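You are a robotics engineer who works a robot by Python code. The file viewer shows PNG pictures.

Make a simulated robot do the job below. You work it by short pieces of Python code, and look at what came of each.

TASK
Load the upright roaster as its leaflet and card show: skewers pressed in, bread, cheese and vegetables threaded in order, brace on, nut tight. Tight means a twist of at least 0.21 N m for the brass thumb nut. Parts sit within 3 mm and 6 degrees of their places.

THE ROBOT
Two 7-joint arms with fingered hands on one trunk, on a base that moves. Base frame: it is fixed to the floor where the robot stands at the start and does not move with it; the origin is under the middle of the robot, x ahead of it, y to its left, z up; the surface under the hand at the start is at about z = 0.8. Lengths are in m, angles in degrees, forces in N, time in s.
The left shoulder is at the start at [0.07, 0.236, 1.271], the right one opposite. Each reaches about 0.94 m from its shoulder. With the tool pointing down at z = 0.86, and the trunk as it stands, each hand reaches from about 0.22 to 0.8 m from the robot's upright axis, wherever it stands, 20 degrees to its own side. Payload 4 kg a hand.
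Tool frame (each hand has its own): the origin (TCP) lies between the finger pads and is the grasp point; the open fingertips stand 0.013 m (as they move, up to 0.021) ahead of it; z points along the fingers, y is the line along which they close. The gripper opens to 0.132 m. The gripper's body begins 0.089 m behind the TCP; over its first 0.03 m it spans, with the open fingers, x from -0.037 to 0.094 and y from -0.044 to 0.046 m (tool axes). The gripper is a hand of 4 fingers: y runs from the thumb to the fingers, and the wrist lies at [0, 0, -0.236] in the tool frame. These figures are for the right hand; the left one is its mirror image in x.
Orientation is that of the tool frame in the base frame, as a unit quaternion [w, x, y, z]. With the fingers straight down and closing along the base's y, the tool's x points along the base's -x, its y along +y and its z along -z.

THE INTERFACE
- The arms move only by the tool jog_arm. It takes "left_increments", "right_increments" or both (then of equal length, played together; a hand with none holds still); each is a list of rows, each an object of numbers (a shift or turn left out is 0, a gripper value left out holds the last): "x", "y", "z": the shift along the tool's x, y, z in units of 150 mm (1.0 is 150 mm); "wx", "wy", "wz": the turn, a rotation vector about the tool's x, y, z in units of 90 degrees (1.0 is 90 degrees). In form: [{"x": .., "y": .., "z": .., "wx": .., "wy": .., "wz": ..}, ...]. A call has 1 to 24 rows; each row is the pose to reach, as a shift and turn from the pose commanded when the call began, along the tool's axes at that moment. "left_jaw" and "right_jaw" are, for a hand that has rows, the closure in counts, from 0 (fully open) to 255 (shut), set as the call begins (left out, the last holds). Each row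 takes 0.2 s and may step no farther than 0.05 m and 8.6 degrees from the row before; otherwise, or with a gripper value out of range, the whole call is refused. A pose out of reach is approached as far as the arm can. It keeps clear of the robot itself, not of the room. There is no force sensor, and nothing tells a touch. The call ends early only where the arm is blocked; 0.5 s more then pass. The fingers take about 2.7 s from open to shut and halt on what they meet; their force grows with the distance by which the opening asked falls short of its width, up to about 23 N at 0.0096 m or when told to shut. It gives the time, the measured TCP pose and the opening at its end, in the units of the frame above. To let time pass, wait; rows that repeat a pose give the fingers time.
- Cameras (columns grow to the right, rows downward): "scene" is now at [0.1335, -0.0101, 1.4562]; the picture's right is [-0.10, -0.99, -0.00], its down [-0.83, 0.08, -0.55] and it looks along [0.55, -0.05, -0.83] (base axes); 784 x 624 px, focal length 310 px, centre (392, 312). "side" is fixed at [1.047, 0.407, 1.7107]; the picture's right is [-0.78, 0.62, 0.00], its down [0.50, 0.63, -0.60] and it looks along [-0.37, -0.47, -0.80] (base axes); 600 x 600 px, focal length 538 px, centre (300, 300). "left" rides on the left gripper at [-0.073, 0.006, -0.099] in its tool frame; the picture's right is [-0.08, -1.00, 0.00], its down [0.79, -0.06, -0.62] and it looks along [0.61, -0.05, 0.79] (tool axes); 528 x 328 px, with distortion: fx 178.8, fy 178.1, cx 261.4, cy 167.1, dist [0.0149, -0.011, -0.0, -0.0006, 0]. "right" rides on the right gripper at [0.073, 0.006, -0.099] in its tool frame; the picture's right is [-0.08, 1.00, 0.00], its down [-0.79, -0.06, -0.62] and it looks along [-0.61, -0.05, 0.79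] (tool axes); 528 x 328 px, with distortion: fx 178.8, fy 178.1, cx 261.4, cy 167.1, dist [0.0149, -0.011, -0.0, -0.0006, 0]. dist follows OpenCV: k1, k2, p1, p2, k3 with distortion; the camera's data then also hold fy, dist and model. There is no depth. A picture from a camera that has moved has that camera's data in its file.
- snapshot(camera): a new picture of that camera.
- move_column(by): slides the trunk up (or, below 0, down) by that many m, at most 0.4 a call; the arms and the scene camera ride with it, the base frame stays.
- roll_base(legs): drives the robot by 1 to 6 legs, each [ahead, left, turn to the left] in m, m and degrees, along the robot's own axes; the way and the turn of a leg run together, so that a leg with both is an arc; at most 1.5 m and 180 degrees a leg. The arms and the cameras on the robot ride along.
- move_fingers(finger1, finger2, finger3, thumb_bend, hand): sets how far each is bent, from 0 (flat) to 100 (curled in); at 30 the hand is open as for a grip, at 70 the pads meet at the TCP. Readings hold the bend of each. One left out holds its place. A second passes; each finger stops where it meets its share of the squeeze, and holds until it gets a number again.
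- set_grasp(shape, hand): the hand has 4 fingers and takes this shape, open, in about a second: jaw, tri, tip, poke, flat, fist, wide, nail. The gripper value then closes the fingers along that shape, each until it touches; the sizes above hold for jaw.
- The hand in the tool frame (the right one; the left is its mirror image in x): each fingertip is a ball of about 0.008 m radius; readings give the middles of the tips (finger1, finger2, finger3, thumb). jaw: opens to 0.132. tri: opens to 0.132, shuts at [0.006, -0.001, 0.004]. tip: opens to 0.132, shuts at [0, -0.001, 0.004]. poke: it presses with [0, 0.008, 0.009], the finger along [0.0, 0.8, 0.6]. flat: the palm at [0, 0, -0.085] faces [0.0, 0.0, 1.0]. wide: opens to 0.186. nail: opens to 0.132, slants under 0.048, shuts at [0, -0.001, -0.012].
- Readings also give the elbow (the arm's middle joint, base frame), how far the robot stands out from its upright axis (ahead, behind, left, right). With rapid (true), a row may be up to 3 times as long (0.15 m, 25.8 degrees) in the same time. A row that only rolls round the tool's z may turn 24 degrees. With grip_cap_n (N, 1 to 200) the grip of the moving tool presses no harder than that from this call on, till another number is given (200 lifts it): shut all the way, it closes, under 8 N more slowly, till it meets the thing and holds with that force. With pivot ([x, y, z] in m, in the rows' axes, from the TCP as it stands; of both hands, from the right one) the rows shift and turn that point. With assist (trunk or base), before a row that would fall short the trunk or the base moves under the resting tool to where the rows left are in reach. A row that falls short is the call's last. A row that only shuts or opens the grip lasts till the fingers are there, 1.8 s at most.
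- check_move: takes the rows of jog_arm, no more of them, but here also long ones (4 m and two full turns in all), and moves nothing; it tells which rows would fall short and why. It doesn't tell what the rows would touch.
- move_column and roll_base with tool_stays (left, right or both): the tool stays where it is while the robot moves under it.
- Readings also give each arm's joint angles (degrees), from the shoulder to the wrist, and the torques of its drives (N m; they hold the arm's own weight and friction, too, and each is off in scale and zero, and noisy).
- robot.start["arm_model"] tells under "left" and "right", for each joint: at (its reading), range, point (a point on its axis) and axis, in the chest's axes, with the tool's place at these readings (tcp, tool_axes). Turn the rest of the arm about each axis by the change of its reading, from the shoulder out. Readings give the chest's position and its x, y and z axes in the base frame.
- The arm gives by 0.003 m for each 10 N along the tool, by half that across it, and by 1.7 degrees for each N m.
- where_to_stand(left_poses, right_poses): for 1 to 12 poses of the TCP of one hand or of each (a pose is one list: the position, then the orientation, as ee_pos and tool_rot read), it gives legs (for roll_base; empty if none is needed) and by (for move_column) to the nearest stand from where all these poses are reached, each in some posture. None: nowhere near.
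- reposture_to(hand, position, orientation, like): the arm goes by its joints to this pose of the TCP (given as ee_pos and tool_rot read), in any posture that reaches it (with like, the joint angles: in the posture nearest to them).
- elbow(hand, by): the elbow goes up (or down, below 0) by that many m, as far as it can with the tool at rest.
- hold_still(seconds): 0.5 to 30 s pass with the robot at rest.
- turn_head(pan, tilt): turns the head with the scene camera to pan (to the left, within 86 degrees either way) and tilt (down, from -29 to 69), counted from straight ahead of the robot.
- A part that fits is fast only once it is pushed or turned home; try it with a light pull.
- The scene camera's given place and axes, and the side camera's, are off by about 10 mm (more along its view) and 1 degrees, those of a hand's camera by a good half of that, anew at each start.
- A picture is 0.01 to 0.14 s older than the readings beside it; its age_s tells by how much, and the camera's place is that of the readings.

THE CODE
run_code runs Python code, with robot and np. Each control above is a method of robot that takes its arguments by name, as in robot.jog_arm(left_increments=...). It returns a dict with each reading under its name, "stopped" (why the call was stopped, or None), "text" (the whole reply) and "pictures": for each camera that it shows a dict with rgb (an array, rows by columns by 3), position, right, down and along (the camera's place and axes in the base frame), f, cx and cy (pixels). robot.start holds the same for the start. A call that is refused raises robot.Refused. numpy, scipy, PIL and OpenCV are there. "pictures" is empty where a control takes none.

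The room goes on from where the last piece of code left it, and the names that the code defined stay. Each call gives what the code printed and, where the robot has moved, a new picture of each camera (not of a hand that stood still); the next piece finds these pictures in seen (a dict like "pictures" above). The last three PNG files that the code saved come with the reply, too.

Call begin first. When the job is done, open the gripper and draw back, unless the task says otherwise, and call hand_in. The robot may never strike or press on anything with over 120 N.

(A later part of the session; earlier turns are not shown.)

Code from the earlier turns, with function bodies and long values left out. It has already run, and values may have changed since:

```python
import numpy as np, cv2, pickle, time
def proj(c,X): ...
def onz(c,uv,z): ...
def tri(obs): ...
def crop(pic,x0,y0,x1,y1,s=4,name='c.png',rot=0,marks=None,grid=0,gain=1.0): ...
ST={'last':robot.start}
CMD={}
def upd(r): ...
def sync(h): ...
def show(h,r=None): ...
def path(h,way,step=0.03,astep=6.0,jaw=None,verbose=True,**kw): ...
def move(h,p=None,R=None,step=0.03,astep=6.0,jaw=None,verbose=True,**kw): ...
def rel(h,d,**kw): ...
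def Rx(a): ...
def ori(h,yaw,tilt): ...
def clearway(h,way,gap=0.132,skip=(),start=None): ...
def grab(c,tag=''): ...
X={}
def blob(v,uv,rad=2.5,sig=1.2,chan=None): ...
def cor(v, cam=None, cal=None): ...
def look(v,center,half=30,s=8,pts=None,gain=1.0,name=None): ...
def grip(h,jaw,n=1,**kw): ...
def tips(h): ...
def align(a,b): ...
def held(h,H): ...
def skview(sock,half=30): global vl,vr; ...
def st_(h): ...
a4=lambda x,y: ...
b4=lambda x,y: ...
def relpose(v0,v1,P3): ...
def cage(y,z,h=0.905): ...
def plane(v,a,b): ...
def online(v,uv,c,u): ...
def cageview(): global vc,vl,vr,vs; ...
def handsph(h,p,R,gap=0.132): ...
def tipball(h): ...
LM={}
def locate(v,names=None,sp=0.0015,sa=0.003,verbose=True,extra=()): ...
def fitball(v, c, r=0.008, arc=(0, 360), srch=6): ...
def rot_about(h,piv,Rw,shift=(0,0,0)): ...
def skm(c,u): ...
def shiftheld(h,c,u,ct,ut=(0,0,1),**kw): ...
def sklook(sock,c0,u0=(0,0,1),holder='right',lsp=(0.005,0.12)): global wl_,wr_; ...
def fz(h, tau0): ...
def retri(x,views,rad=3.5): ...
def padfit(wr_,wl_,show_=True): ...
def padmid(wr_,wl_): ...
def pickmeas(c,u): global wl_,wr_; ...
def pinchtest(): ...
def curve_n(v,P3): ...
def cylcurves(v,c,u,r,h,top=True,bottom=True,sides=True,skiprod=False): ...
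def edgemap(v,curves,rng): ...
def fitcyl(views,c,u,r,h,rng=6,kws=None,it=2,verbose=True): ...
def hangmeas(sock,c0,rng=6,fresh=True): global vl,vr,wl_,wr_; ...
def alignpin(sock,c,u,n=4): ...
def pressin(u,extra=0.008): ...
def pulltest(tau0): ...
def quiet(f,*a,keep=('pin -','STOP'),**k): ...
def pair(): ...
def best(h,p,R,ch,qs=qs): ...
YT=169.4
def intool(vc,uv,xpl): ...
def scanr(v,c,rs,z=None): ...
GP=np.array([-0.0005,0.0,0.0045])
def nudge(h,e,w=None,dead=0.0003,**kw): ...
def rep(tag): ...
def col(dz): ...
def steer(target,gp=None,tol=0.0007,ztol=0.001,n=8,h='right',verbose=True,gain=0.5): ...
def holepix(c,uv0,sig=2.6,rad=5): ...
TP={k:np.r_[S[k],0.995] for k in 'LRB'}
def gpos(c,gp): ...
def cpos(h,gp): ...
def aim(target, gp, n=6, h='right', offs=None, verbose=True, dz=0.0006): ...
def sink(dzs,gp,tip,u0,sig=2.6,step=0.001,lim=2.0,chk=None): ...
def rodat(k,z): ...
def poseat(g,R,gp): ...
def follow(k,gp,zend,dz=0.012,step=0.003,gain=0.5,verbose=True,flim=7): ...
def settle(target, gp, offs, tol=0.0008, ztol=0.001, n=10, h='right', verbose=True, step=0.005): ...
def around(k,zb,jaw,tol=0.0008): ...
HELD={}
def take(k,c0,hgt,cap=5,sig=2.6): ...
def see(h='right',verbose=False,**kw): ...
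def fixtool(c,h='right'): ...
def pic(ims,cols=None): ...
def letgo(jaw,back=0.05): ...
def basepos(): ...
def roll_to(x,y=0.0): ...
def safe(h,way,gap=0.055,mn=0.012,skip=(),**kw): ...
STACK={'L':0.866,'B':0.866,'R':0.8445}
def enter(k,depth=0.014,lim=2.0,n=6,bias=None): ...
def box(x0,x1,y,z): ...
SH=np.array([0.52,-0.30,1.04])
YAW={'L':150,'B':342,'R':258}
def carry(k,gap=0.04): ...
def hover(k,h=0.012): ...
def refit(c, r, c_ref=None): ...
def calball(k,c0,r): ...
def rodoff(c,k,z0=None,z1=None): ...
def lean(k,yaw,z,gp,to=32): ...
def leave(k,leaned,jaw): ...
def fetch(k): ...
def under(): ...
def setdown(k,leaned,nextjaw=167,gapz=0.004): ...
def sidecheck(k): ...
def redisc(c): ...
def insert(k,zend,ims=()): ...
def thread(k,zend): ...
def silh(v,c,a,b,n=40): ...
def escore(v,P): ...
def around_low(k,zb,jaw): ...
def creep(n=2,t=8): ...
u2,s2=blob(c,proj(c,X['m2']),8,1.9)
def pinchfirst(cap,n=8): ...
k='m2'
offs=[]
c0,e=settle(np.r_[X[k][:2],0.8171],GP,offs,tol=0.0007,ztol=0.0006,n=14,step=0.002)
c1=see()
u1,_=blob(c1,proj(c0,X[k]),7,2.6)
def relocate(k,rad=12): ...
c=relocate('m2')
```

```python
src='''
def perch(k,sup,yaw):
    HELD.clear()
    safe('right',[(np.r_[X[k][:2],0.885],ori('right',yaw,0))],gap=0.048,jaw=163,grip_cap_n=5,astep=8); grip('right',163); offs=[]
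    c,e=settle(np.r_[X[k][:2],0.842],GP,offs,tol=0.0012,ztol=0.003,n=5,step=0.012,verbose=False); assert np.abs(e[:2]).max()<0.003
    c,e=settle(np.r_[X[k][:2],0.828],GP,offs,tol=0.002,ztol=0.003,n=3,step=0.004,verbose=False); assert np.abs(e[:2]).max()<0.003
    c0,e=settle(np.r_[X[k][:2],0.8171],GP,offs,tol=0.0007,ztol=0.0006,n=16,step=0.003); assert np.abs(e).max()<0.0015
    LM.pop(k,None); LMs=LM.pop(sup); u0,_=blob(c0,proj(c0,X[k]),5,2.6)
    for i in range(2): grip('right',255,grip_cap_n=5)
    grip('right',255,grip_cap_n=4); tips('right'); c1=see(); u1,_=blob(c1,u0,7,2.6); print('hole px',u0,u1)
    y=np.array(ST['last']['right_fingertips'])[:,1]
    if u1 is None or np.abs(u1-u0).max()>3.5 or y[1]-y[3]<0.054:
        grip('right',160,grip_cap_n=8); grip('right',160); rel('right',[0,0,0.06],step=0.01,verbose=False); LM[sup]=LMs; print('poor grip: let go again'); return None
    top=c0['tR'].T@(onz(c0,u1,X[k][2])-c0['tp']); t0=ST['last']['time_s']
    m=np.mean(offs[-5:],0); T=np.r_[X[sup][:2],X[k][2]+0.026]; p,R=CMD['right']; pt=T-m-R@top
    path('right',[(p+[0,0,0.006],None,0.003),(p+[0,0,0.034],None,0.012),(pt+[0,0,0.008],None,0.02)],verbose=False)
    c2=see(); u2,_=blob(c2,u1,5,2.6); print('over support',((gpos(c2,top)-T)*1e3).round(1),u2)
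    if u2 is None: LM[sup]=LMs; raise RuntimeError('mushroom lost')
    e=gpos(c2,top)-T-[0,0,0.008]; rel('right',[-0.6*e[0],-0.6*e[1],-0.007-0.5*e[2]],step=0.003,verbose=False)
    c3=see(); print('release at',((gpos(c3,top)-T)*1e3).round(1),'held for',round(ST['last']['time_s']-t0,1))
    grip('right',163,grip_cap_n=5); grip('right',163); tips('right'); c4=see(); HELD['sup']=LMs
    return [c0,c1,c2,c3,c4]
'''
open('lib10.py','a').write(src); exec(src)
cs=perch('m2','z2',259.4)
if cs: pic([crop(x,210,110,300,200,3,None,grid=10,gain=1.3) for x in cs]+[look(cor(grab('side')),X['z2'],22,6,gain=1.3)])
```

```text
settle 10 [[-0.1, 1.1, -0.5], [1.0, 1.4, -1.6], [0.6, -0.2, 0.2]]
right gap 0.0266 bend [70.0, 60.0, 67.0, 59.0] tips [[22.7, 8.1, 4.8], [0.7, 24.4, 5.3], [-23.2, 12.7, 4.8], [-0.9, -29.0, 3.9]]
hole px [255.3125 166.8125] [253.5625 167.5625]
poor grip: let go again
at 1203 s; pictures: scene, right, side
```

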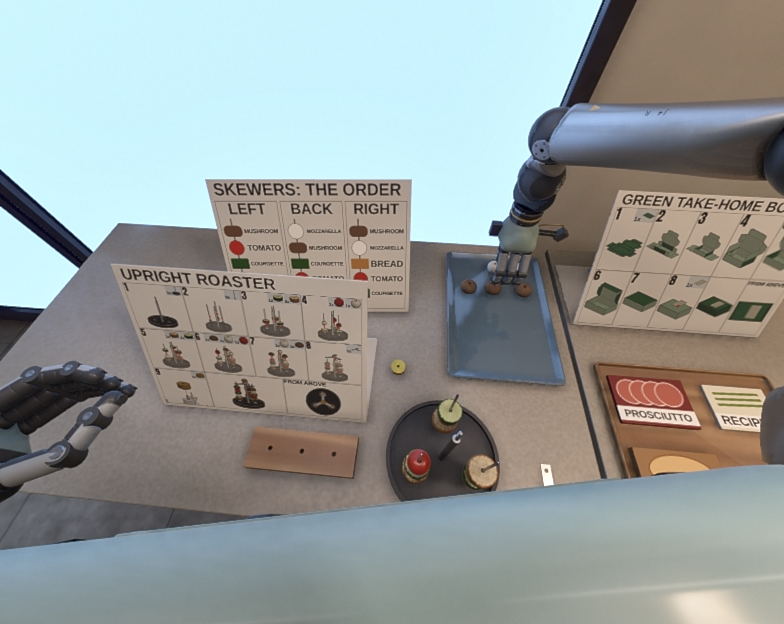

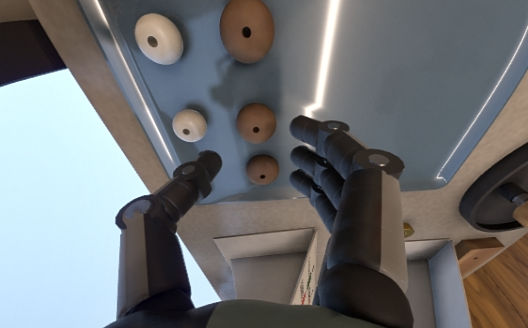

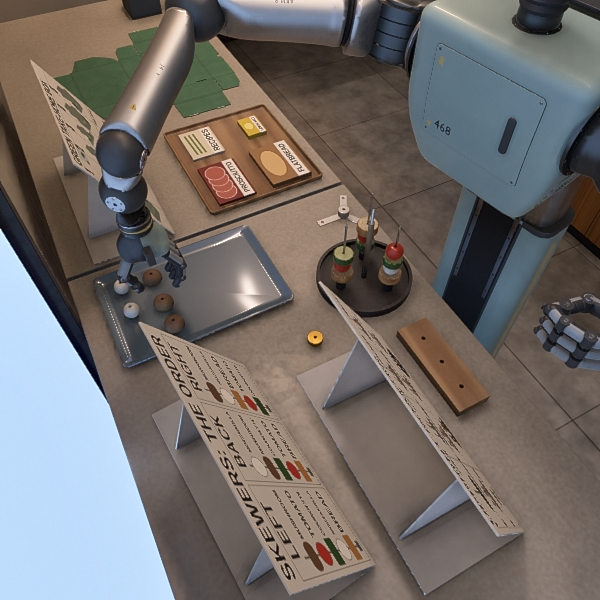

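```python
c=relocate('m2',8)
s_=open('lib10.py').read(); s_=s_[s_.rindex('def perch'):].replace('0.8171','0.8166').replace('<0.054','<0.0525'); open('lib10.py','a').write('\n'+s_); exec(s_)
cs=perch('m2','z2',259.4)
if cs: pic([crop(x,210,110,300,200,3,None,grid=10,gain=1.3) for x in cs]+[look(cor(grab('side')),X['z2'],22,6,gain=1.3)])
```

```text
locate right {'z3': 0.1, 'm1': 0.2, 'z2': 0.3} shift [-0.5 -0.6 -0.2] [0.01 0.04 0.02]
m2 moved [1.5 0.2 0. ] 0.35
settle 4 [[-0.2, 1.9, -0.8], [-0.9, -0.2, 0.8], [-0.6, 0.1, 0.4]]
right gap 0.0276 bend [67.0, 59.0, 66.0, 59.0] tips [[23.5, 14.4, 5.2], [0.8, 26.1, 5.3], [-22.8, 13.7, 5.6], [0.5, -26.2, 2.9]]
hole px [253.9375 167.3125] [256.3125 166.5625]
poor grip: let go again
at 1214 s; pictures: scene, side
```

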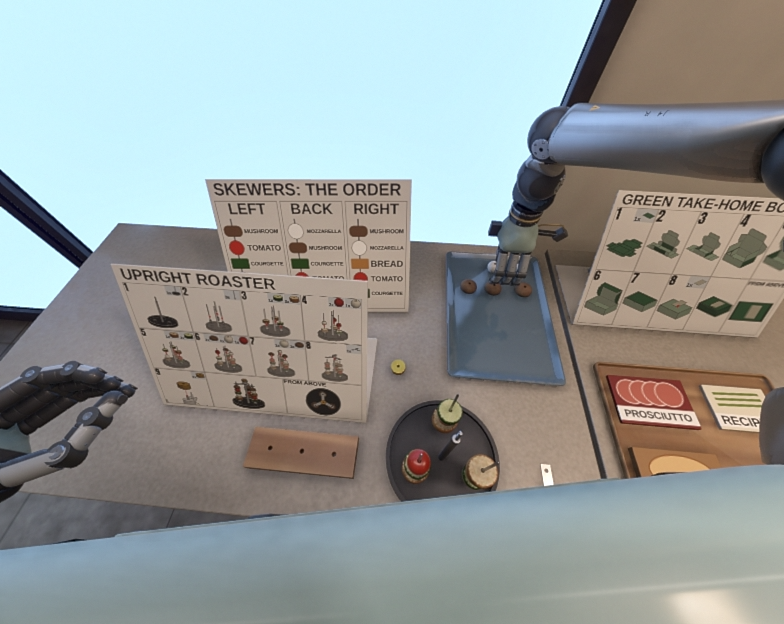

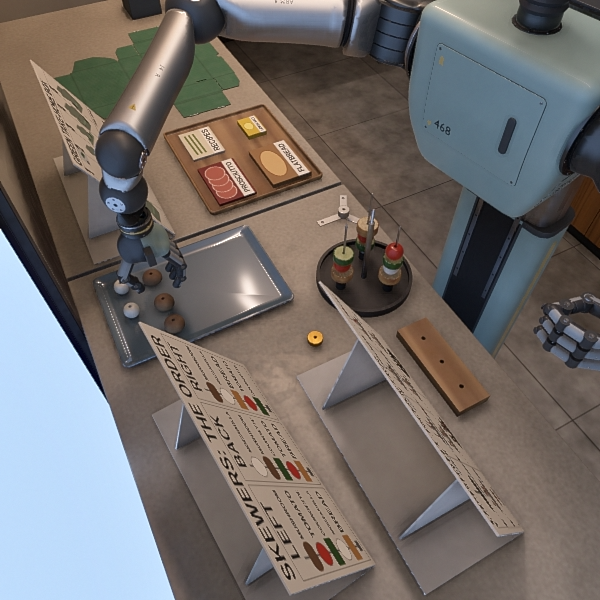

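```python
c=relocate('m2',8)
s_=s_.replace('<0.0525','<0.050'); open('lib10.py','a').write('\n'+s_); exec(s_)
cs=perch('m2','z2',259.4)
if cs: pic([crop(x,210,110,300,200,3,None,grid=10,gain=1.3) for x in cs]+[look(cor(grab('side')),X['z2'],22,6,gain=1.3)])
```

```text
locate right {'z3': 0.0, 'nut': 0.4, 'm1': 0.8, 'z2': 0.1} shift [-0.9  0.5 -0.3] [-0.33 -0.32 -0.01]
m2 moved [-1.6 -0.3  0. ] 0.37
settle 8 [[-0.5, -1.2, 0.9], [-1.1, -0.1, 0.6], [0.0, 0.6, -0.3]]
right gap 0.0262 bend [68.0, 59.0, 66.0, 60.0] tips [[23.1, 12.3, 5.5], [0.0, 25.7, 4.8], [-22.5, 14.5, 5.5], [0.1, -25.2, 3.0]]
hole px [254.5625 167.4375] [256.8125 166.4375]
over support [0.8 0.3 8.1] None
Traceback (most recent call last):
  File "code139", line 3, in <module>
    cs=perch('m2','z2',259.4)
RuntimeError: mushroom lost
at 1227 s; pictures: scene, right, left, side
```

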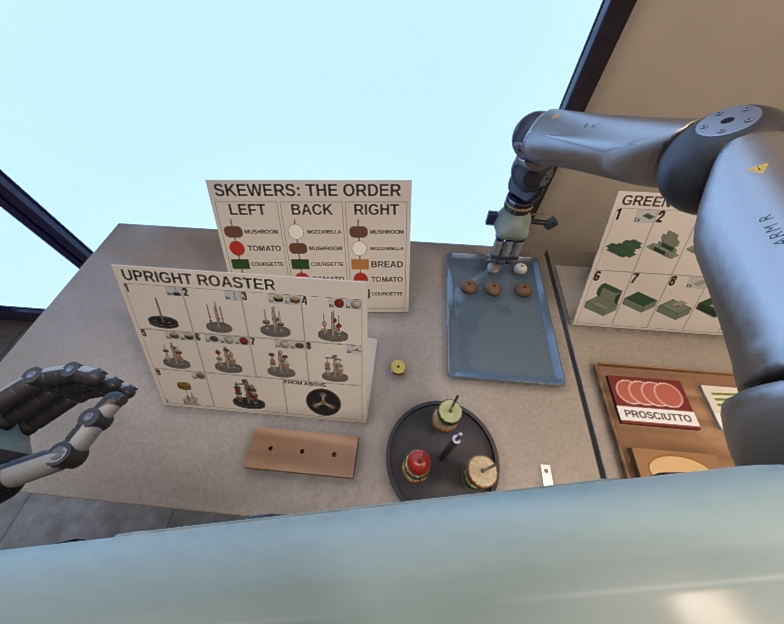

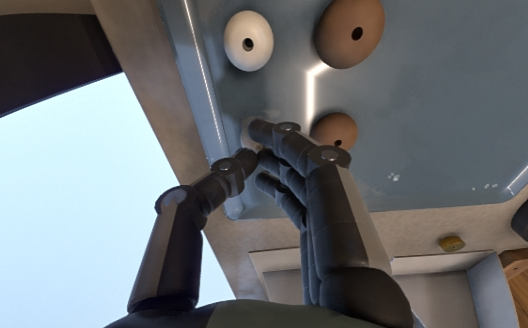

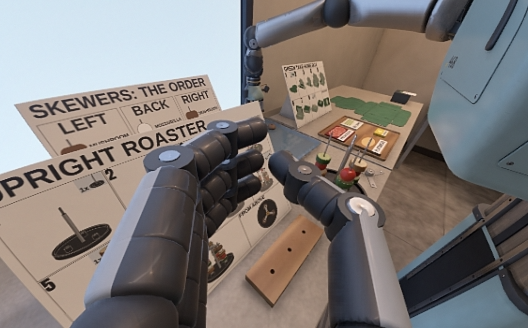

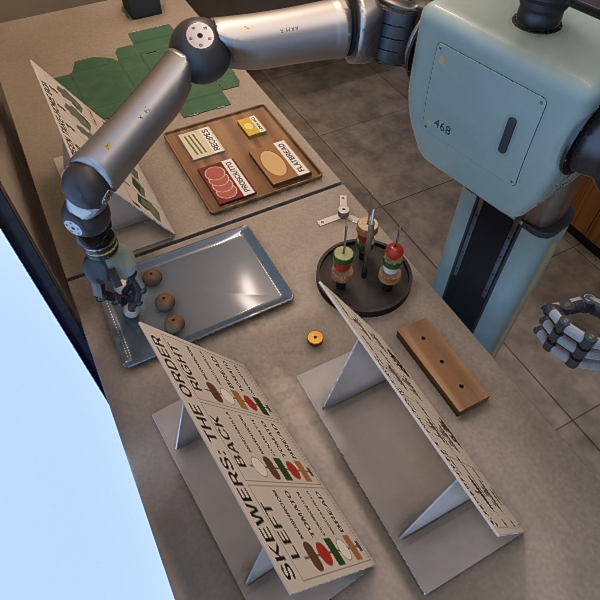

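```python
rel('right',[0,0,0.03],step=0.01,verbose=False); grip('right',163,grip_cap_n=10); grip('right',163)
safe('right',[(np.r_[X['m2'][:2],0.885],ori('right',259.4,0))],gap=0.048)
c=relocate('m2',12); print(blob(c,proj(c,X['z2']),4,1.9)[0]-proj(c,X['z2']))
s_=s_.replace("ori('right',yaw,0))","ori('right',yaw,0)@Rx(-2.1))").replace('<0.050','<0.0535').replace("""    for i in range(2): grip('right',255,grip_cap_n=5)
    grip('right',255,grip_cap_n=4); tips""","""    for i in range(2): grip('right',255,grip_cap_n=5)
    tips""").replace("print('poor grip: let go again'); return None","print('poor grip: let go again'); return [c0,c1]")
open('lib10.py','a').write('\n'+s_); exec(s_)
cs=perch('m2','z2',259.4)
pic([crop(x,210,110,300,200,3,None,grid=10,gain=1.3) for x in cs]+[look(cor(grab('side')),X['z2'],22,6,gain=1.3)])
```

```text
locate right {'z3': 0.2, 'm1': 0.4, 'z2': 0.4} shift [-0.1 -0.7  0.5] [0.01 0.02 0.06]
m2 moved [-1.7  0.9  0. ] 0.32
[0.2773 0.3203]
settle 2 [[-0.1, 0.9, 9.6], [0.2, 0.1, 0.2]]
right gap 0.0277 bend [68.0, 59.0, 65.0, 59.0] tips [[23.1, 11.4, 5.6], [0.6, 26.7, 4.9], [-22.0, 15.1, 6.1], [0.1, -26.3, 4.0]]
hole px [256.4375 167.3125] [256.5625 168.4375]
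poor grip: let go again
at 1241 s; pictures: scene, right, side, p27.png
```

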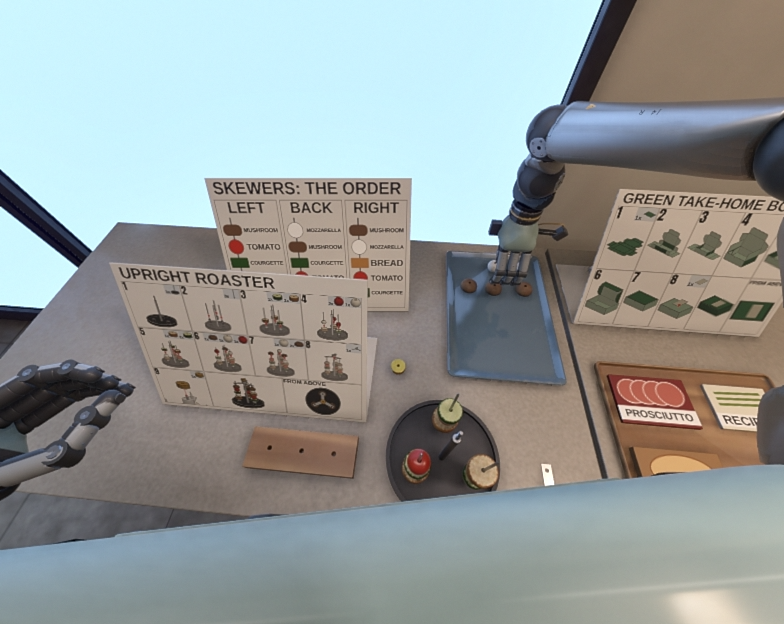

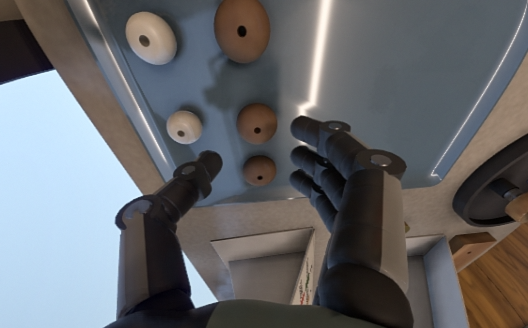

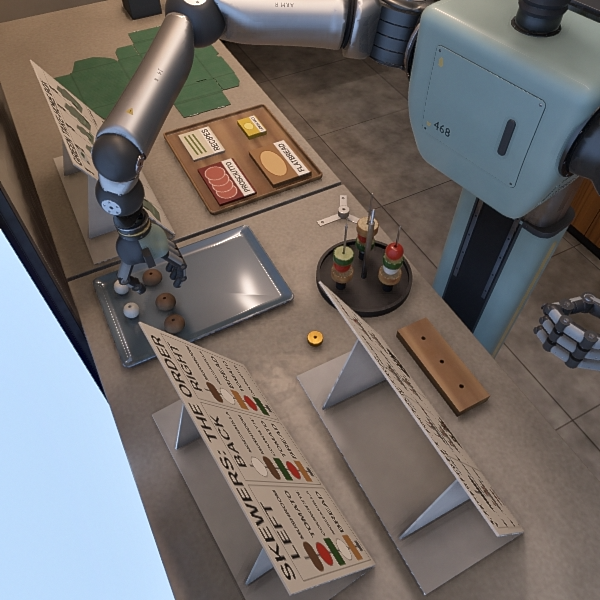

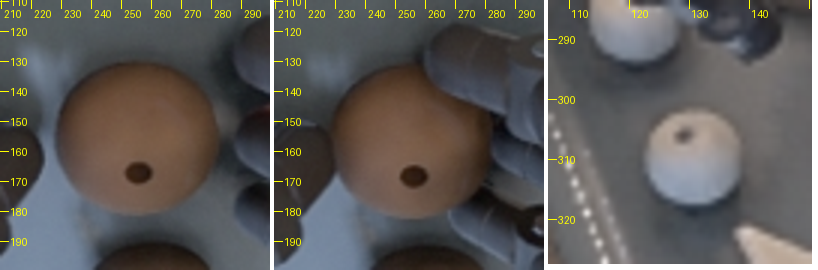

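```python
way=[(np.array([0.80,-0.30,0.92]),ori('right',200,-10)),(np.array([0.79,-0.30,0.92]),ori('right',YT,-40)),(np.array([0.79,-0.30,0.90]),ori('right',YT,-62)),(np.array([0.79,-0.30,0.872]),None)]
print(clearway('right',way,0.05)); safe('right',way,gap=0.05,astep=7,mn=0.012); show('right')
va=see(verbose=True); safe('right',[(np.array([0.85,-0.31,0.872]),None)],gap=0.05,step=0.015); vb=see(verbose=True)
ims=[]
for v,h_ in ((va,32),(vb,50)):
    for k in ('m2','z2'):
        ims.append(look(v,X[k]-[0,0,0.01],h_,400//(2*h_),pts=[np.r_[X[k][:2],z] for z in (0.806,0.816,0.826)],gain=1.6).rotate(180))
pic(ims)
```

```text
{'table': 0.032, 'skB': 0.096, 'green': 0.101, 'rim': 0.129}
right t 1246.7 p [ 0.7788 -0.2963  0.8702] err mm [-11.2   3.7  -1.8] deg [-0.2   1.22 -0.03] gap 0.05 q [73.4, 54.8, -141.1, 123.4, 72.4, -65.1, -31.2] stop None
locate: no landmarks
locate: no landmarks
at 1248 s; pictures: scene, right, side, p28.png
```

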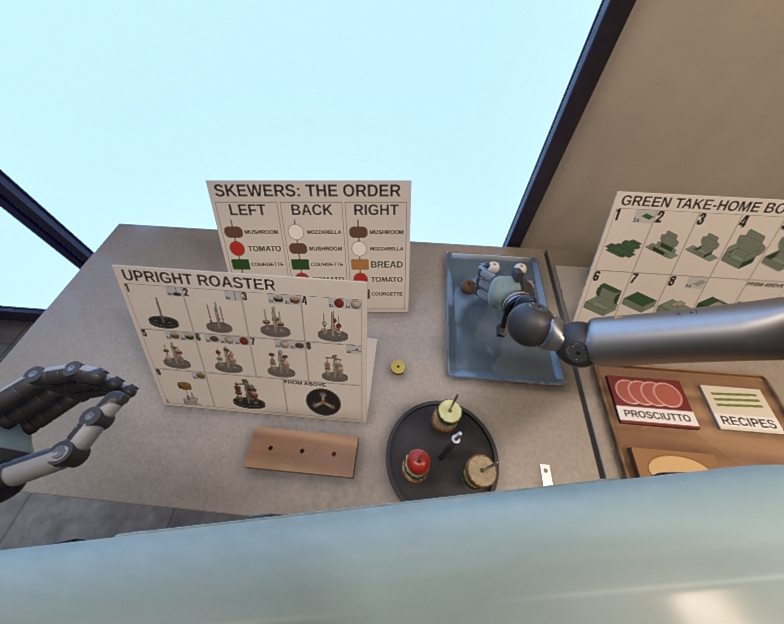

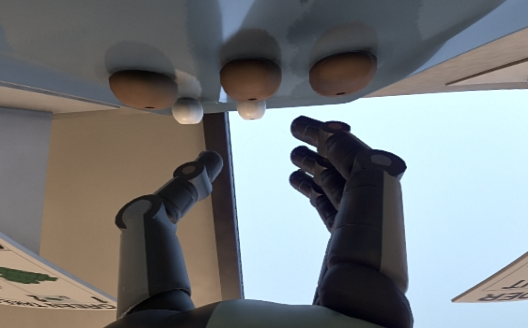

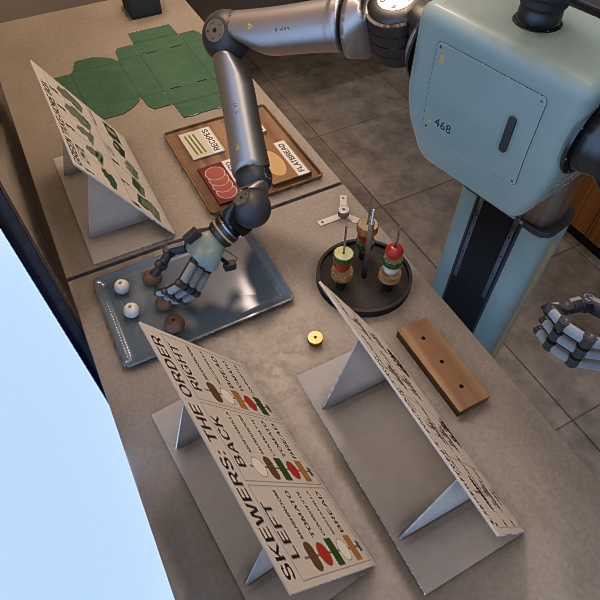

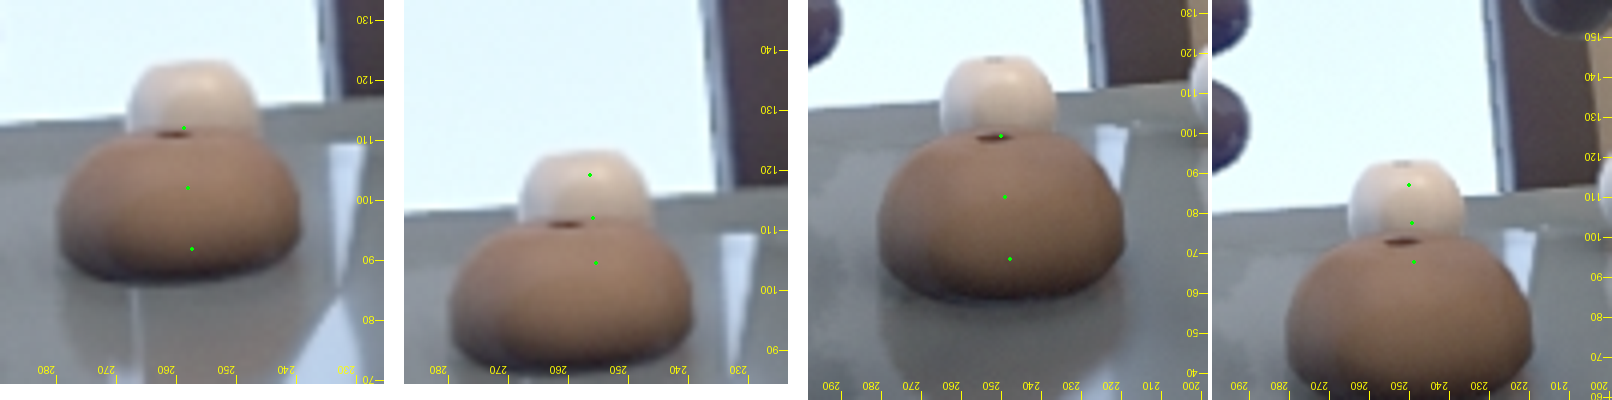

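```python
way=[(np.array([0.82,-0.31,0.91]),None),(np.array([0.82,-0.31,0.93]),ori('right',YT,-30)),(np.array([0.84,-0.31,0.93]),ori('right',200,0)),(np.r_[X['m2'][:2],0.885],ori('right',259.4,0))]
safe('right',way,gap=0.05,astep=6); show('right')
c=relocate('m2',8)
src='''
def perch(k,sup,yaw,wmin=0.0535):
    HELD.clear()
    safe('right',[(np.r_[X[k][:2],0.885],ori('right',yaw,0)@Rx(-1.8))],gap=0.048,jaw=166,grip_cap_n=5,astep=8); grip('right',166); offs=[]
    c,e=settle(np.r_[X[k][:2],0.842],GP,offs,tol=0.0012,ztol=0.003,n=5,step=0.012,verbose=False); assert np.abs(e[:2]).max()<0.003
    c,e=settle(np.r_[X[k][:2],0.828],GP,offs,tol=0.002,ztol=0.003,n=3,step=0.004,verbose=False); assert np.abs(e[:2]).max()<0.003
    c,e=settle(np.r_[X[k][:2],0.8195],GP,offs,tol=0.0008,ztol=0.001,n=6,step=0.003,verbose=False); assert np.abs(e[:2]).max()<0.003
    m=np.mean(offs[-5:],0); tau0=np.array(ST['last']['right_joint torques']); log=[]
    for i in range(8):
        rel('right',np.r_[X[k][:2],0.8148-0.0003*i]-m-cpos('right',GP),step=0.0015,verbose=False); c0=see(); g=gpos(c0,GP); F=fz('right',tau0)[2]; e=g[:2]-X[k][:2]
        log.append(((e*1e3).round(1).tolist(),round(float(g[2]),4),float(F)))
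        if F>3 and np.abs(e).max()<0.001: break
        if np.abs(e).max()>=0.001: m[:2]+=0.5*e; rel('right',[0,0,0.003],verbose=False)
    print('floor',log); zf=g[2]
    LM.pop(k,None); LMs=LM.pop(sup); u0,_=blob(c0,proj(c0,X[k]),5,2.6)
    for i in range(2): grip('right',255,grip_cap_n=5)
    tips('right'); c1=see(); u1,_=blob(c1,u0,7,2.6); print('hole px',u0,u1,'F',fz('right',tau0),'z',gpos(c1,GP)[2].round(4))
    y=np.array(ST['last']['right_fingertips'])[:,1]
    if u1 is None or np.abs(u1-u0).max()>4 or not wmin<y[1]-y[3]<0.059:
        grip('right',160,grip_cap_n=8); grip('right',160); rel('right',[0,0,0.06],step=0.01,verbose=False); LM[sup]=LMs; print('poor grip: let go again'); return [c0,c1]
    top=c0['tR'].T@(onz(c0,u1,X[k][2])-c0['tp']); t0=ST['last']['time_s']
    T=np.r_[X[sup][:2],X[k][2]+0.026]; p,R=CMD['right']; pt=T-m-R@top
    path('right',[(p+[0,0,0.006],None,0.003),(p+[0,0,0.036],None,0.015),(pt+[0,0,0.008],None,0.025)],verbose=False)
    c2=see(); u2,_=blob(c2,u1,5,2.6); print('over support',((gpos(c2,top)-T)*1e3).round(1),u2); HELD['sup']=LMs
    if u2 is None: LM[sup]=LMs; print('mushroom lost'); return [c0,c1,c2]
    e=gpos(c2,top)-T-[0,0,0.008]; rel('right',[-0.6*e[0],-0.6*e[1],-0.007-0.5*e[2]],step=0.003,verbose=False)
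    c3=see(); print('release at',((gpos(c3,top)-T)*1e3).round(1),'held for',round(ST['last']['time_s']-t0,1))
    grip('right',163,grip_cap_n=5); grip('right',163); tips('right'); c4=see()
    return [c0,c1,c2,c3,c4]
'''
open('lib10.py','a').write(src); exec(src)
cs=perch('m2','z2',259.4)
pic([crop(x,210,110,300,200,3,None,grid=10,gain=1.3) for x in cs]+[look(cor(grab('side')),X['z2'],22,6,gain=1.3)])
```

```text
right t 1254.6 p [ 0.8335 -0.3019  0.8816] err mm [-10.    3.4  -3.4] deg [-0.28  1.41  0.05] gap 0.05 q [101.8, 38.6, -123.3, 83.4, -66.3, 12.7, -35.1] stop None
locate right {'z3': 0.1, 'm1': 0.2, 'z2': 0.4} shift [ 0.4 -1.1  0.4] [-0.03  0.01  0.03]
m2 moved [-1.4  0.5  0. ] 0.32
floor [([1.2, 0.0], 0.8149, 0.9), ([0.2, -0.2], 0.8149, -0.7), ([-0.0, -0.2], 0.815, -0.9), ([-0.2, -0.2], 0.8153, 0.4), ([0.2, -0.1], 0.8154, 1.0), ([-0.4, 0.0], 0.8153, 3.3)]
right gap 0.0318 bend [66.0, 59.0, 66.0, 57.0] tips [[23.5, 14.3, 5.9], [0.1, 27.6, 5.7], [-23.4, 15.4, 4.4], [-0.4, -30.3, 3.3]]
hole px [254.5625 168.6875] [254.9375 167.6875] F [-0.4  1.   3.9] z 0.8159
over support [ 0.5 -0.5  9.1] [255.5625 167.5625]
release at [-1.1  0.3  1.3] held for 2.8
right gap 0.0472 bend [56.0, 55.0, 56.0, 55.0] tips [[23.1, 31.5, 5.9], [0.1, 31.6, 6.9], [-23.4, 31.9, 5.1], [0.0, -34.3, 3.3]]
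at 1270 s; pictures: scene, right, left, side, p29.png
```

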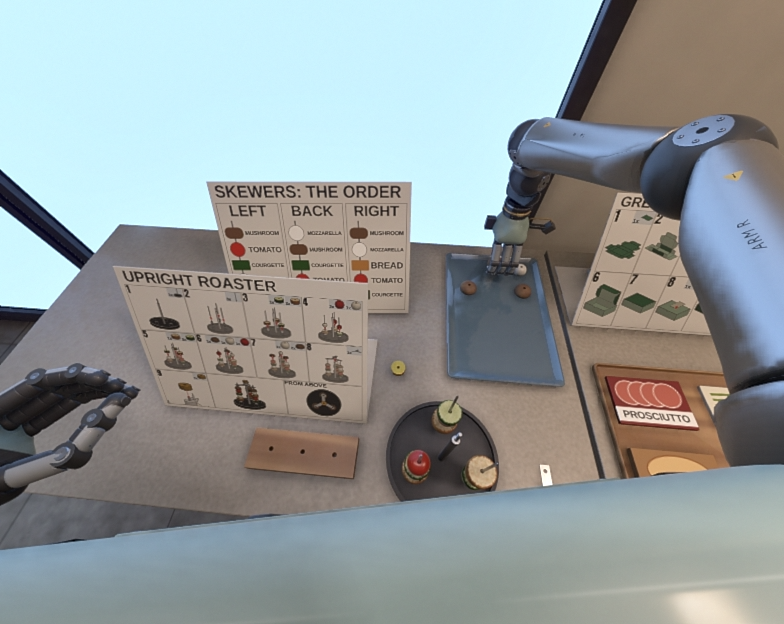

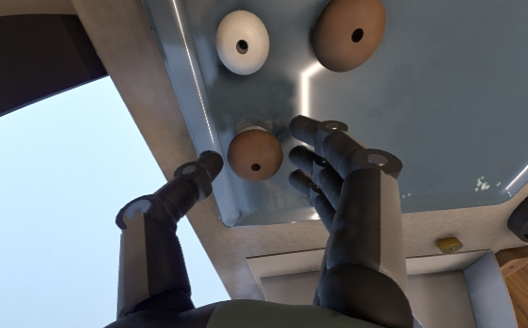

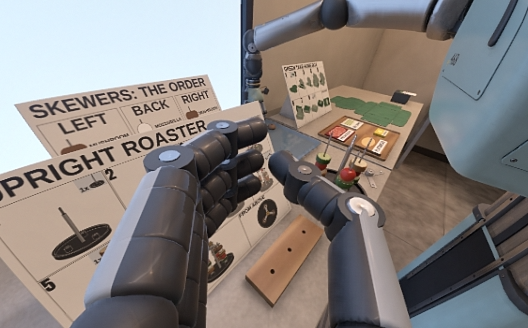

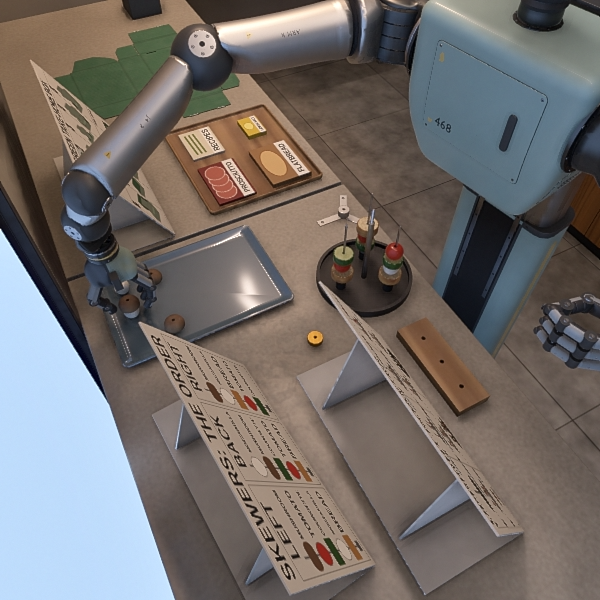

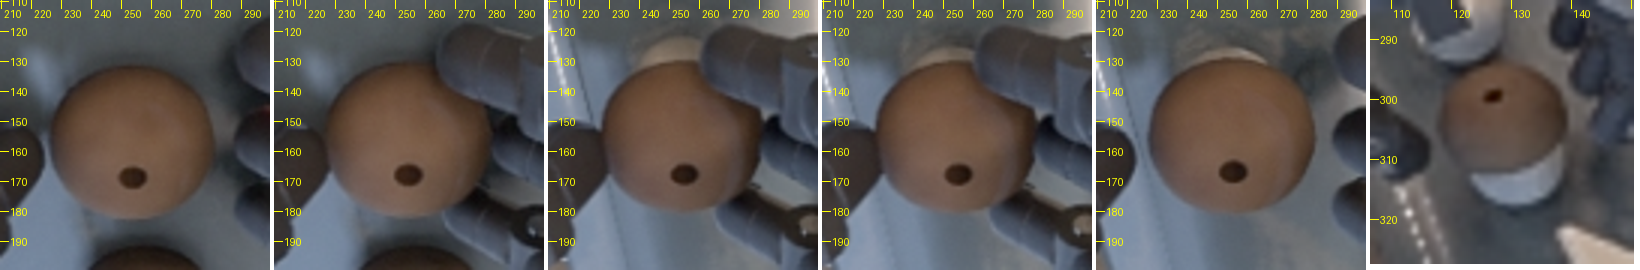

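```python
src='''
def regrip(k,sup,yaw,roll=-2.0):
    sync('right'); c=see(verbose=True); vd=locate(cor(grab('side')),verbose=False)
    u,_=blob(c,(255.5,167),6,2.6); top=onz(c,u,0.852); u2,_=blob(vd,proj(vd,top),3,1.2)
    if u2 is not None: print('top',top,'tri',tri([(c,u),(vd,u2)]))
    X[k]=top; LM[k]=top; Q=Rx(roll)
    move('right',*poseat(cpos('right',GP),ori('right',yaw,0)@Q,GP),verbose=False); offs=[]
    c0,e=settle(np.r_[top[:2],0.8373],GP,offs,tol=0.0008,ztol=0.0008,n=12,step=0.002); assert np.abs(e).max()<0.0015
    LM.pop(k); u0,_=blob(c0,proj(c0,top),5,2.6)
    for i in range(2): grip('right',255,grip_cap_n=5)
    grip('right',255,grip_cap_n=4); c1=see(); u1,_=blob(c1,u0,7,2.6)
    rel('right',[0,0,0.006],step=0.002,verbose=False); tips('right'); c2=see(); u2,_=blob(c2,u0,7,2.6); print('hole px',u0,u1,u2)
    uu=c0['tR'].T@np.array([0,0,1.]); tp=c0['tR'].T@(onz(c0,u2,top[2])-c0['tp']); print('top in tool',(tp*1e3).round(1),'axis',uu)
    HELD.update(k=k,top=tp,u=uu,bot=tp-uu*0.020,px=u2,h=0.02,sig=2.6,Q=Q); return [c0,c2]
'''
open('lib10.py','a').write(src); exec(src)
cs=regrip('m2','z2',259.4); c=creep(3)
pic([crop(x,210,110,300,200,4,None,grid=10,gain=1.3) for x in cs+[c]]+[look(cor(grab('side')),X['z2'],22,8,gain=1.3)])
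```

```text
locate right {'m3': 0.3, 'z3': 0.3} shift [-0.7  1.1 -1. ] [ 0.   -0.01  0.21]
top [ 0.9084 -0.325   0.852 ] tri (array([ 0.9086, -0.3251,  0.8521]), [[-0.3, 0.0], [0.1, -0.0]])
settle 2 [[0.8, 0.8, 4.1], [0.6, 0.7, 0.2]]
right gap 0.0278 bend [68.0, 60.0, 67.0, 58.0] tips [[23.2, 11.1, 6.3], [0.6, 25.8, 4.1], [-23.2, 13.1, 5.2], [0.1, -30.7, 3.8]]
hole px [254.8125 170.6875] [253.4375 171.3125] [253.1875 171.3125]
top in tool [  0.   -0.4 -10. ] axis [ 0.005   0.0363 -0.9993]
1274.9 [253.3125 171.3125] [ 11.1  25.8  13.1 -30.7]
1284.3 [253.3125 171.3125] [ 11.1  24.1  13.1 -30.7]
1293.8 [253.3125 171.3125] [ 11.1  24.9  12.4 -30.7]
1303.0 [253.3125 171.3125] [ 11.1  24.9  12.4 -30.7]
at 1303 s; pictures: scene, right, side, p30.png
```

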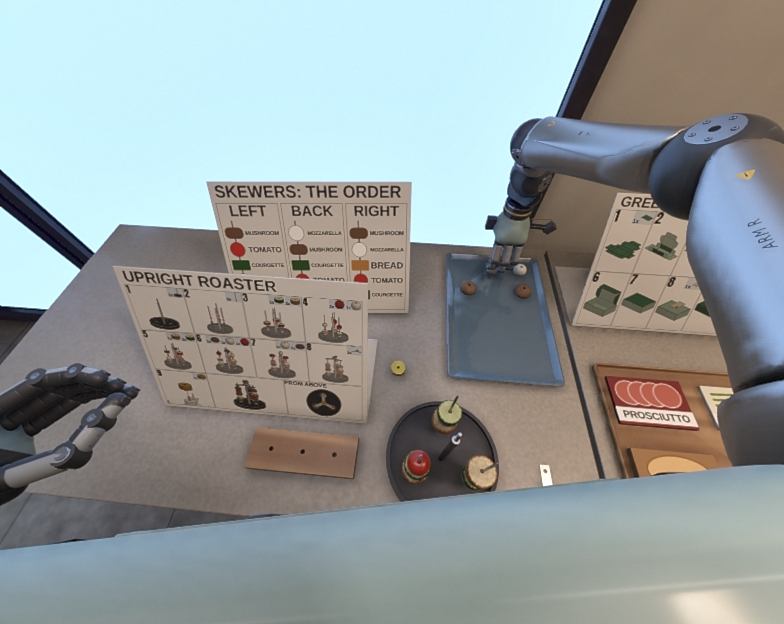

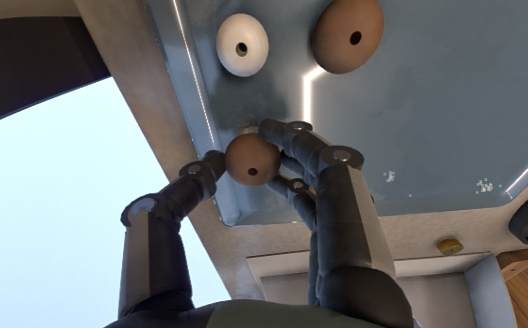

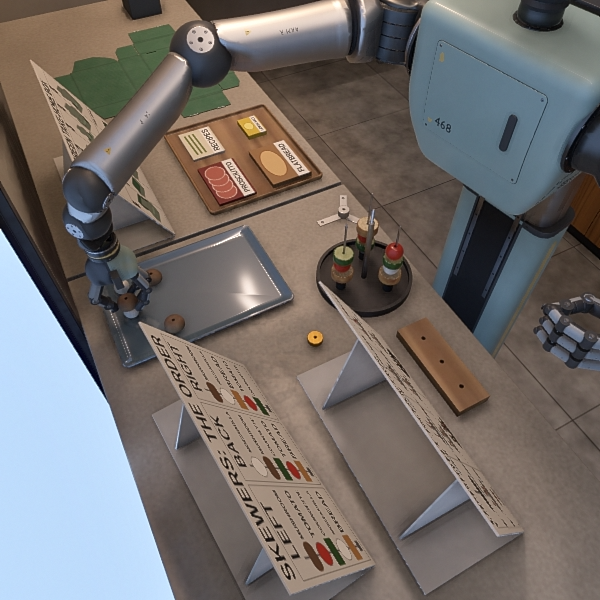

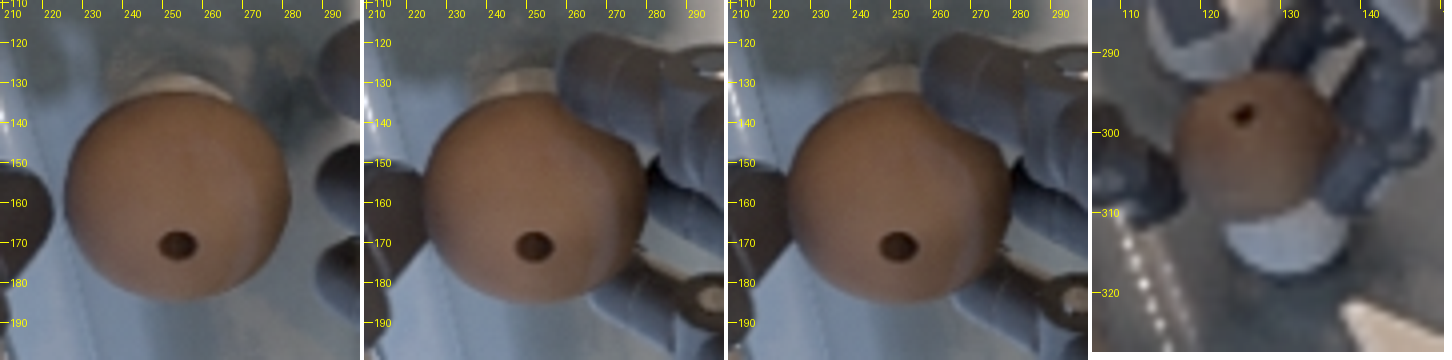

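```python
src='''
def carry(k,gap=0.04):
    b=basepos(); p,R=CMD['right']; Q=HELD.get('Q',np.eye(3))
    safe('right',[(np.r_[p[:2],0.90],None,0.012),(np.r_[p[:2],0.95],None),(SH+[b[0],0,0],ori('right',YT if 'Q' not in HELD else 215,0)@Q)],gap=gap,step=0.025)
    roll_to(0.0)
    mid=((YT if 'Q' not in HELD else 215)+YAW[k])/2
    safe('right',[(np.r_[(SH[:2]+TP[k][:2])/2,1.055],ori('right',mid,0)@Q),(np.r_[TP[k][:2],1.055],ori('right',YAW[k],0)@Q)],gap=gap,astep=8,step=0.025)
    c=see(); u,s=blob(c,HELD['px'],6,HELD['sig']); print('hole px now',u,'was',HELD['px'],'lean',np.degrees(c['tR']@HELD['u'])[:2].round(1))
    assert u is not None and np.abs(u-HELD['px']).max()<2.5
'''
open('lib10.py','a').write(src); exec(src)
pic(thread('B',0.945))
```

```text
base [-0.0073  0.0036  0.    ] None
hole px now [251.9375 171.3125] was [253.1875 171.3125] lean [-0.  0.]
locate right {'nut': 0.7, 'brace': 0.2, 'hB': 0.7, 'hR': 0.3, 'k0': 0.1, 'k1': 0.7, 'k2': 0.1} shift [ 0.8 -0.7 -1.9] [-0.07 -0.03  0.06]
hover [-1.2 -0.1 11.6]
top hole seen minus believed [('side', [1.3, 1.5], 0.24), ('scene', [0.9, 1.4], 0.24)] rod [-0.4 -0.9 -0. ]
rod offs [[-0.03, -0.08, -0.0, 0.39], [-0.09, -0.2, -0.0, 0.45], [-0.13, -0.31, -0.0, 0.39]]
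aim [-0.8 -0.6  5.1] sd [0.6 0.3 0.3] hole px [251.5625 171.1875] [251.6875 171.3125]
enter True [([-0.0, -0.2, 2.3], [0.1, 0.1], 0.9), ([-0.7, 0.7, -2.8], [0.0, 0.1], -2.5), ([0.3, 0.6, -6.4], [0.0, 0.1], 0.7), ([0.2, -0.0, -9.9], [0.0, 0.1], 0.5), ([-0.5, 0.7, -13.9], [0.0, 0.1], -0.1)]
follow [([-0.1, -1.8], 0.976, -2.0), ([0.1, -1.0], 0.963, 0.3), ([-0.5, 1.8], 0.951, 1.4), ([1.2, -1.2], 0.945, -0.6)]
at 1331 s; pictures: scene, right, left, side, p31.png
```

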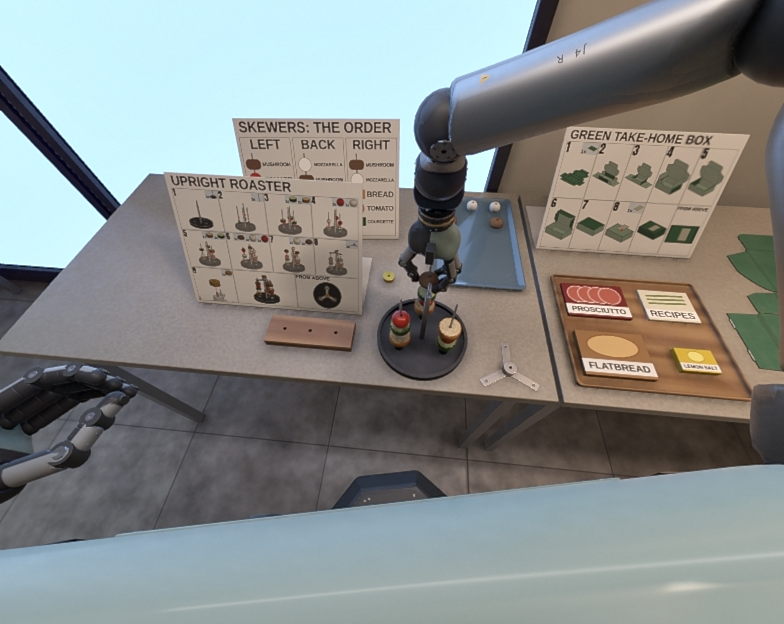

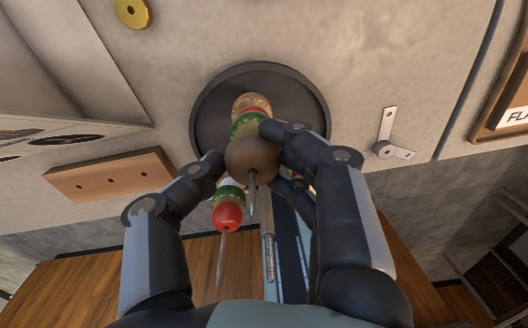

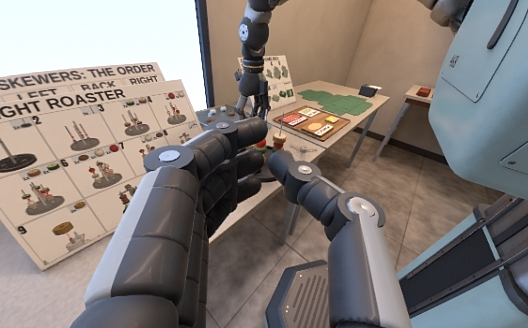

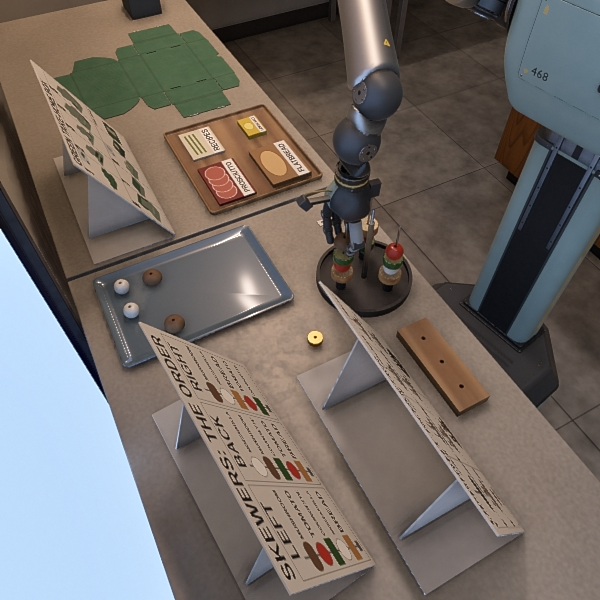

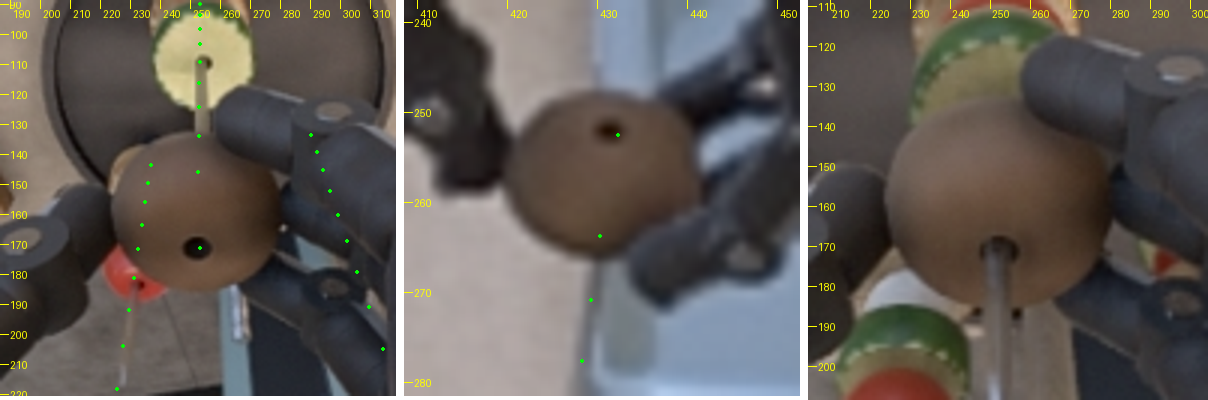

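```python
LM['z2']=X['z2']
ims=setdown('B',False,178,gapz=0.005)[1:]; ims+=fetch('z3')[1:]
c=HELD['cs'][2]; u,s=blob(c,proj(c,X['z2']),4,1.9); print('support z2 off',None if u is None else ((onz(c,u,X['z2'][2])-X['z2'])*1e3).round(1))
ims+=thread('R',0.945)[2:]; pic(ims); print(STACK)
```

```text
follow [([0.2, 1.0], 0.934, -2.0), ([-0.2, 0.1], 0.923, 0.7)]
right gap 0.0527 bend [54.0, 54.0, 54.0, 54.0] tips [[22.5, 34.3, 5.8], [0.0, 34.3, 4.9], [-22.5, 33.4, 6.0], [-0.3, -36.9, 4.2]]
base [ 0.2649 -0.0029 -0.3   ] None
locate right {'z3': 0.1, 'm1': 0.1} shift [-1.  -0.8 -0.1] [ 0.02  0.04 -0.1 ]
piece off by [ 0.1 -0.1  0. ]
settle 2 [[2.9, -4.0, 17.6], [0.6, -0.1, 2.4]]
settle 2 [[0.6, -0.1, 17.3], [0.2, -0.7, 0.9]]
settle 7 [[-1.0, -0.1, 0.4], [-0.9, -0.3, 0.7], [0.7, -0.1, 0.2]]
right gap 0.0191 bend [71.0, 62.0, 70.0, 61.0] tips [[23.0, 5.5, 3.7], [0.1, 21.3, 4.9], [-23.1, 7.0, 4.9], [-0.1, -22.9, 3.3]]
hole px [253.5625 170.1875] [254.5625 170.4375] [254.4375 170.5625]
top in tool [-0.2  0.4 -9. ]
top above centre 0.0128 centre in tool [ 0.2 -0.1  3.8]
ball centre [-1.   0.7  3.8] axis lean deg [ 3.4 -1.3] bottom [-1.8  1.  16.8] score 0.47
support z2 off [ 1.4 -0.8  0. ]
base [-0.0044  0.0014 -0.1   ] None
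hole px now [254.8125 170.5625] was [254.4375 170.5625] lean [0.2 0.3]
locate right {'nut': 0.2, 'k0': 0.2, 'k2': 0.1, 'm1': 0.1} shift [ 0.2  0.2 -0.1] [0.02 0.01 0.01]
hover [-1.9 -0.3 13.4]
top hole seen minus believed [('side', [1.6, -1.3], 0.17), ('scene', [2.1, -1.4], 0.15)] rod [-1.   0.4  0. ]
ball centre [-1.   0.7  3.8] axis lean deg [ 3.4 -0.6] bottom [-1.7  0.8 16.8] score 0.45
rod offs [[-0.44, 0.16, 0.01, 0.22], [-1.64, 0.43, -0.05, 0.21], [-0.14, 0.04, -0.0, 0.22]]
aim [-1.4  0.2  8.2] sd [0.8 0.5 1.1] hole px [255.3125 170.8125] [254.6875 170.5625]
enter True [([-0.3, 0.0, 0.7], [-0.1, 0.0], -1.6), ([0.5, -0.4, -1.5], [-0.4, -0.4], -1.5), ([1.0, -0.9, -7.5], [0.0, -0.4], -2.6), ([0.5, 0.1, -11.3], [-0.1, -0.4], -1.4), ([-0.6, -1.8, -12.4], [0.0, -0.4], -1.9)]
follow [([-0.1, -1.0], 0.983, -2.9), ([0.2, 0.5], 0.97, 1.0), ([-0.7, 0.9], 0.958, -0.9), ([-2.0, -3.2], 0.946, -0.6)]
{'L': 0.9390000000000001, 'B': 0.933, 'R': 0.913}
at 1386 s; pictures: scene, right, left, side, p32.png
```

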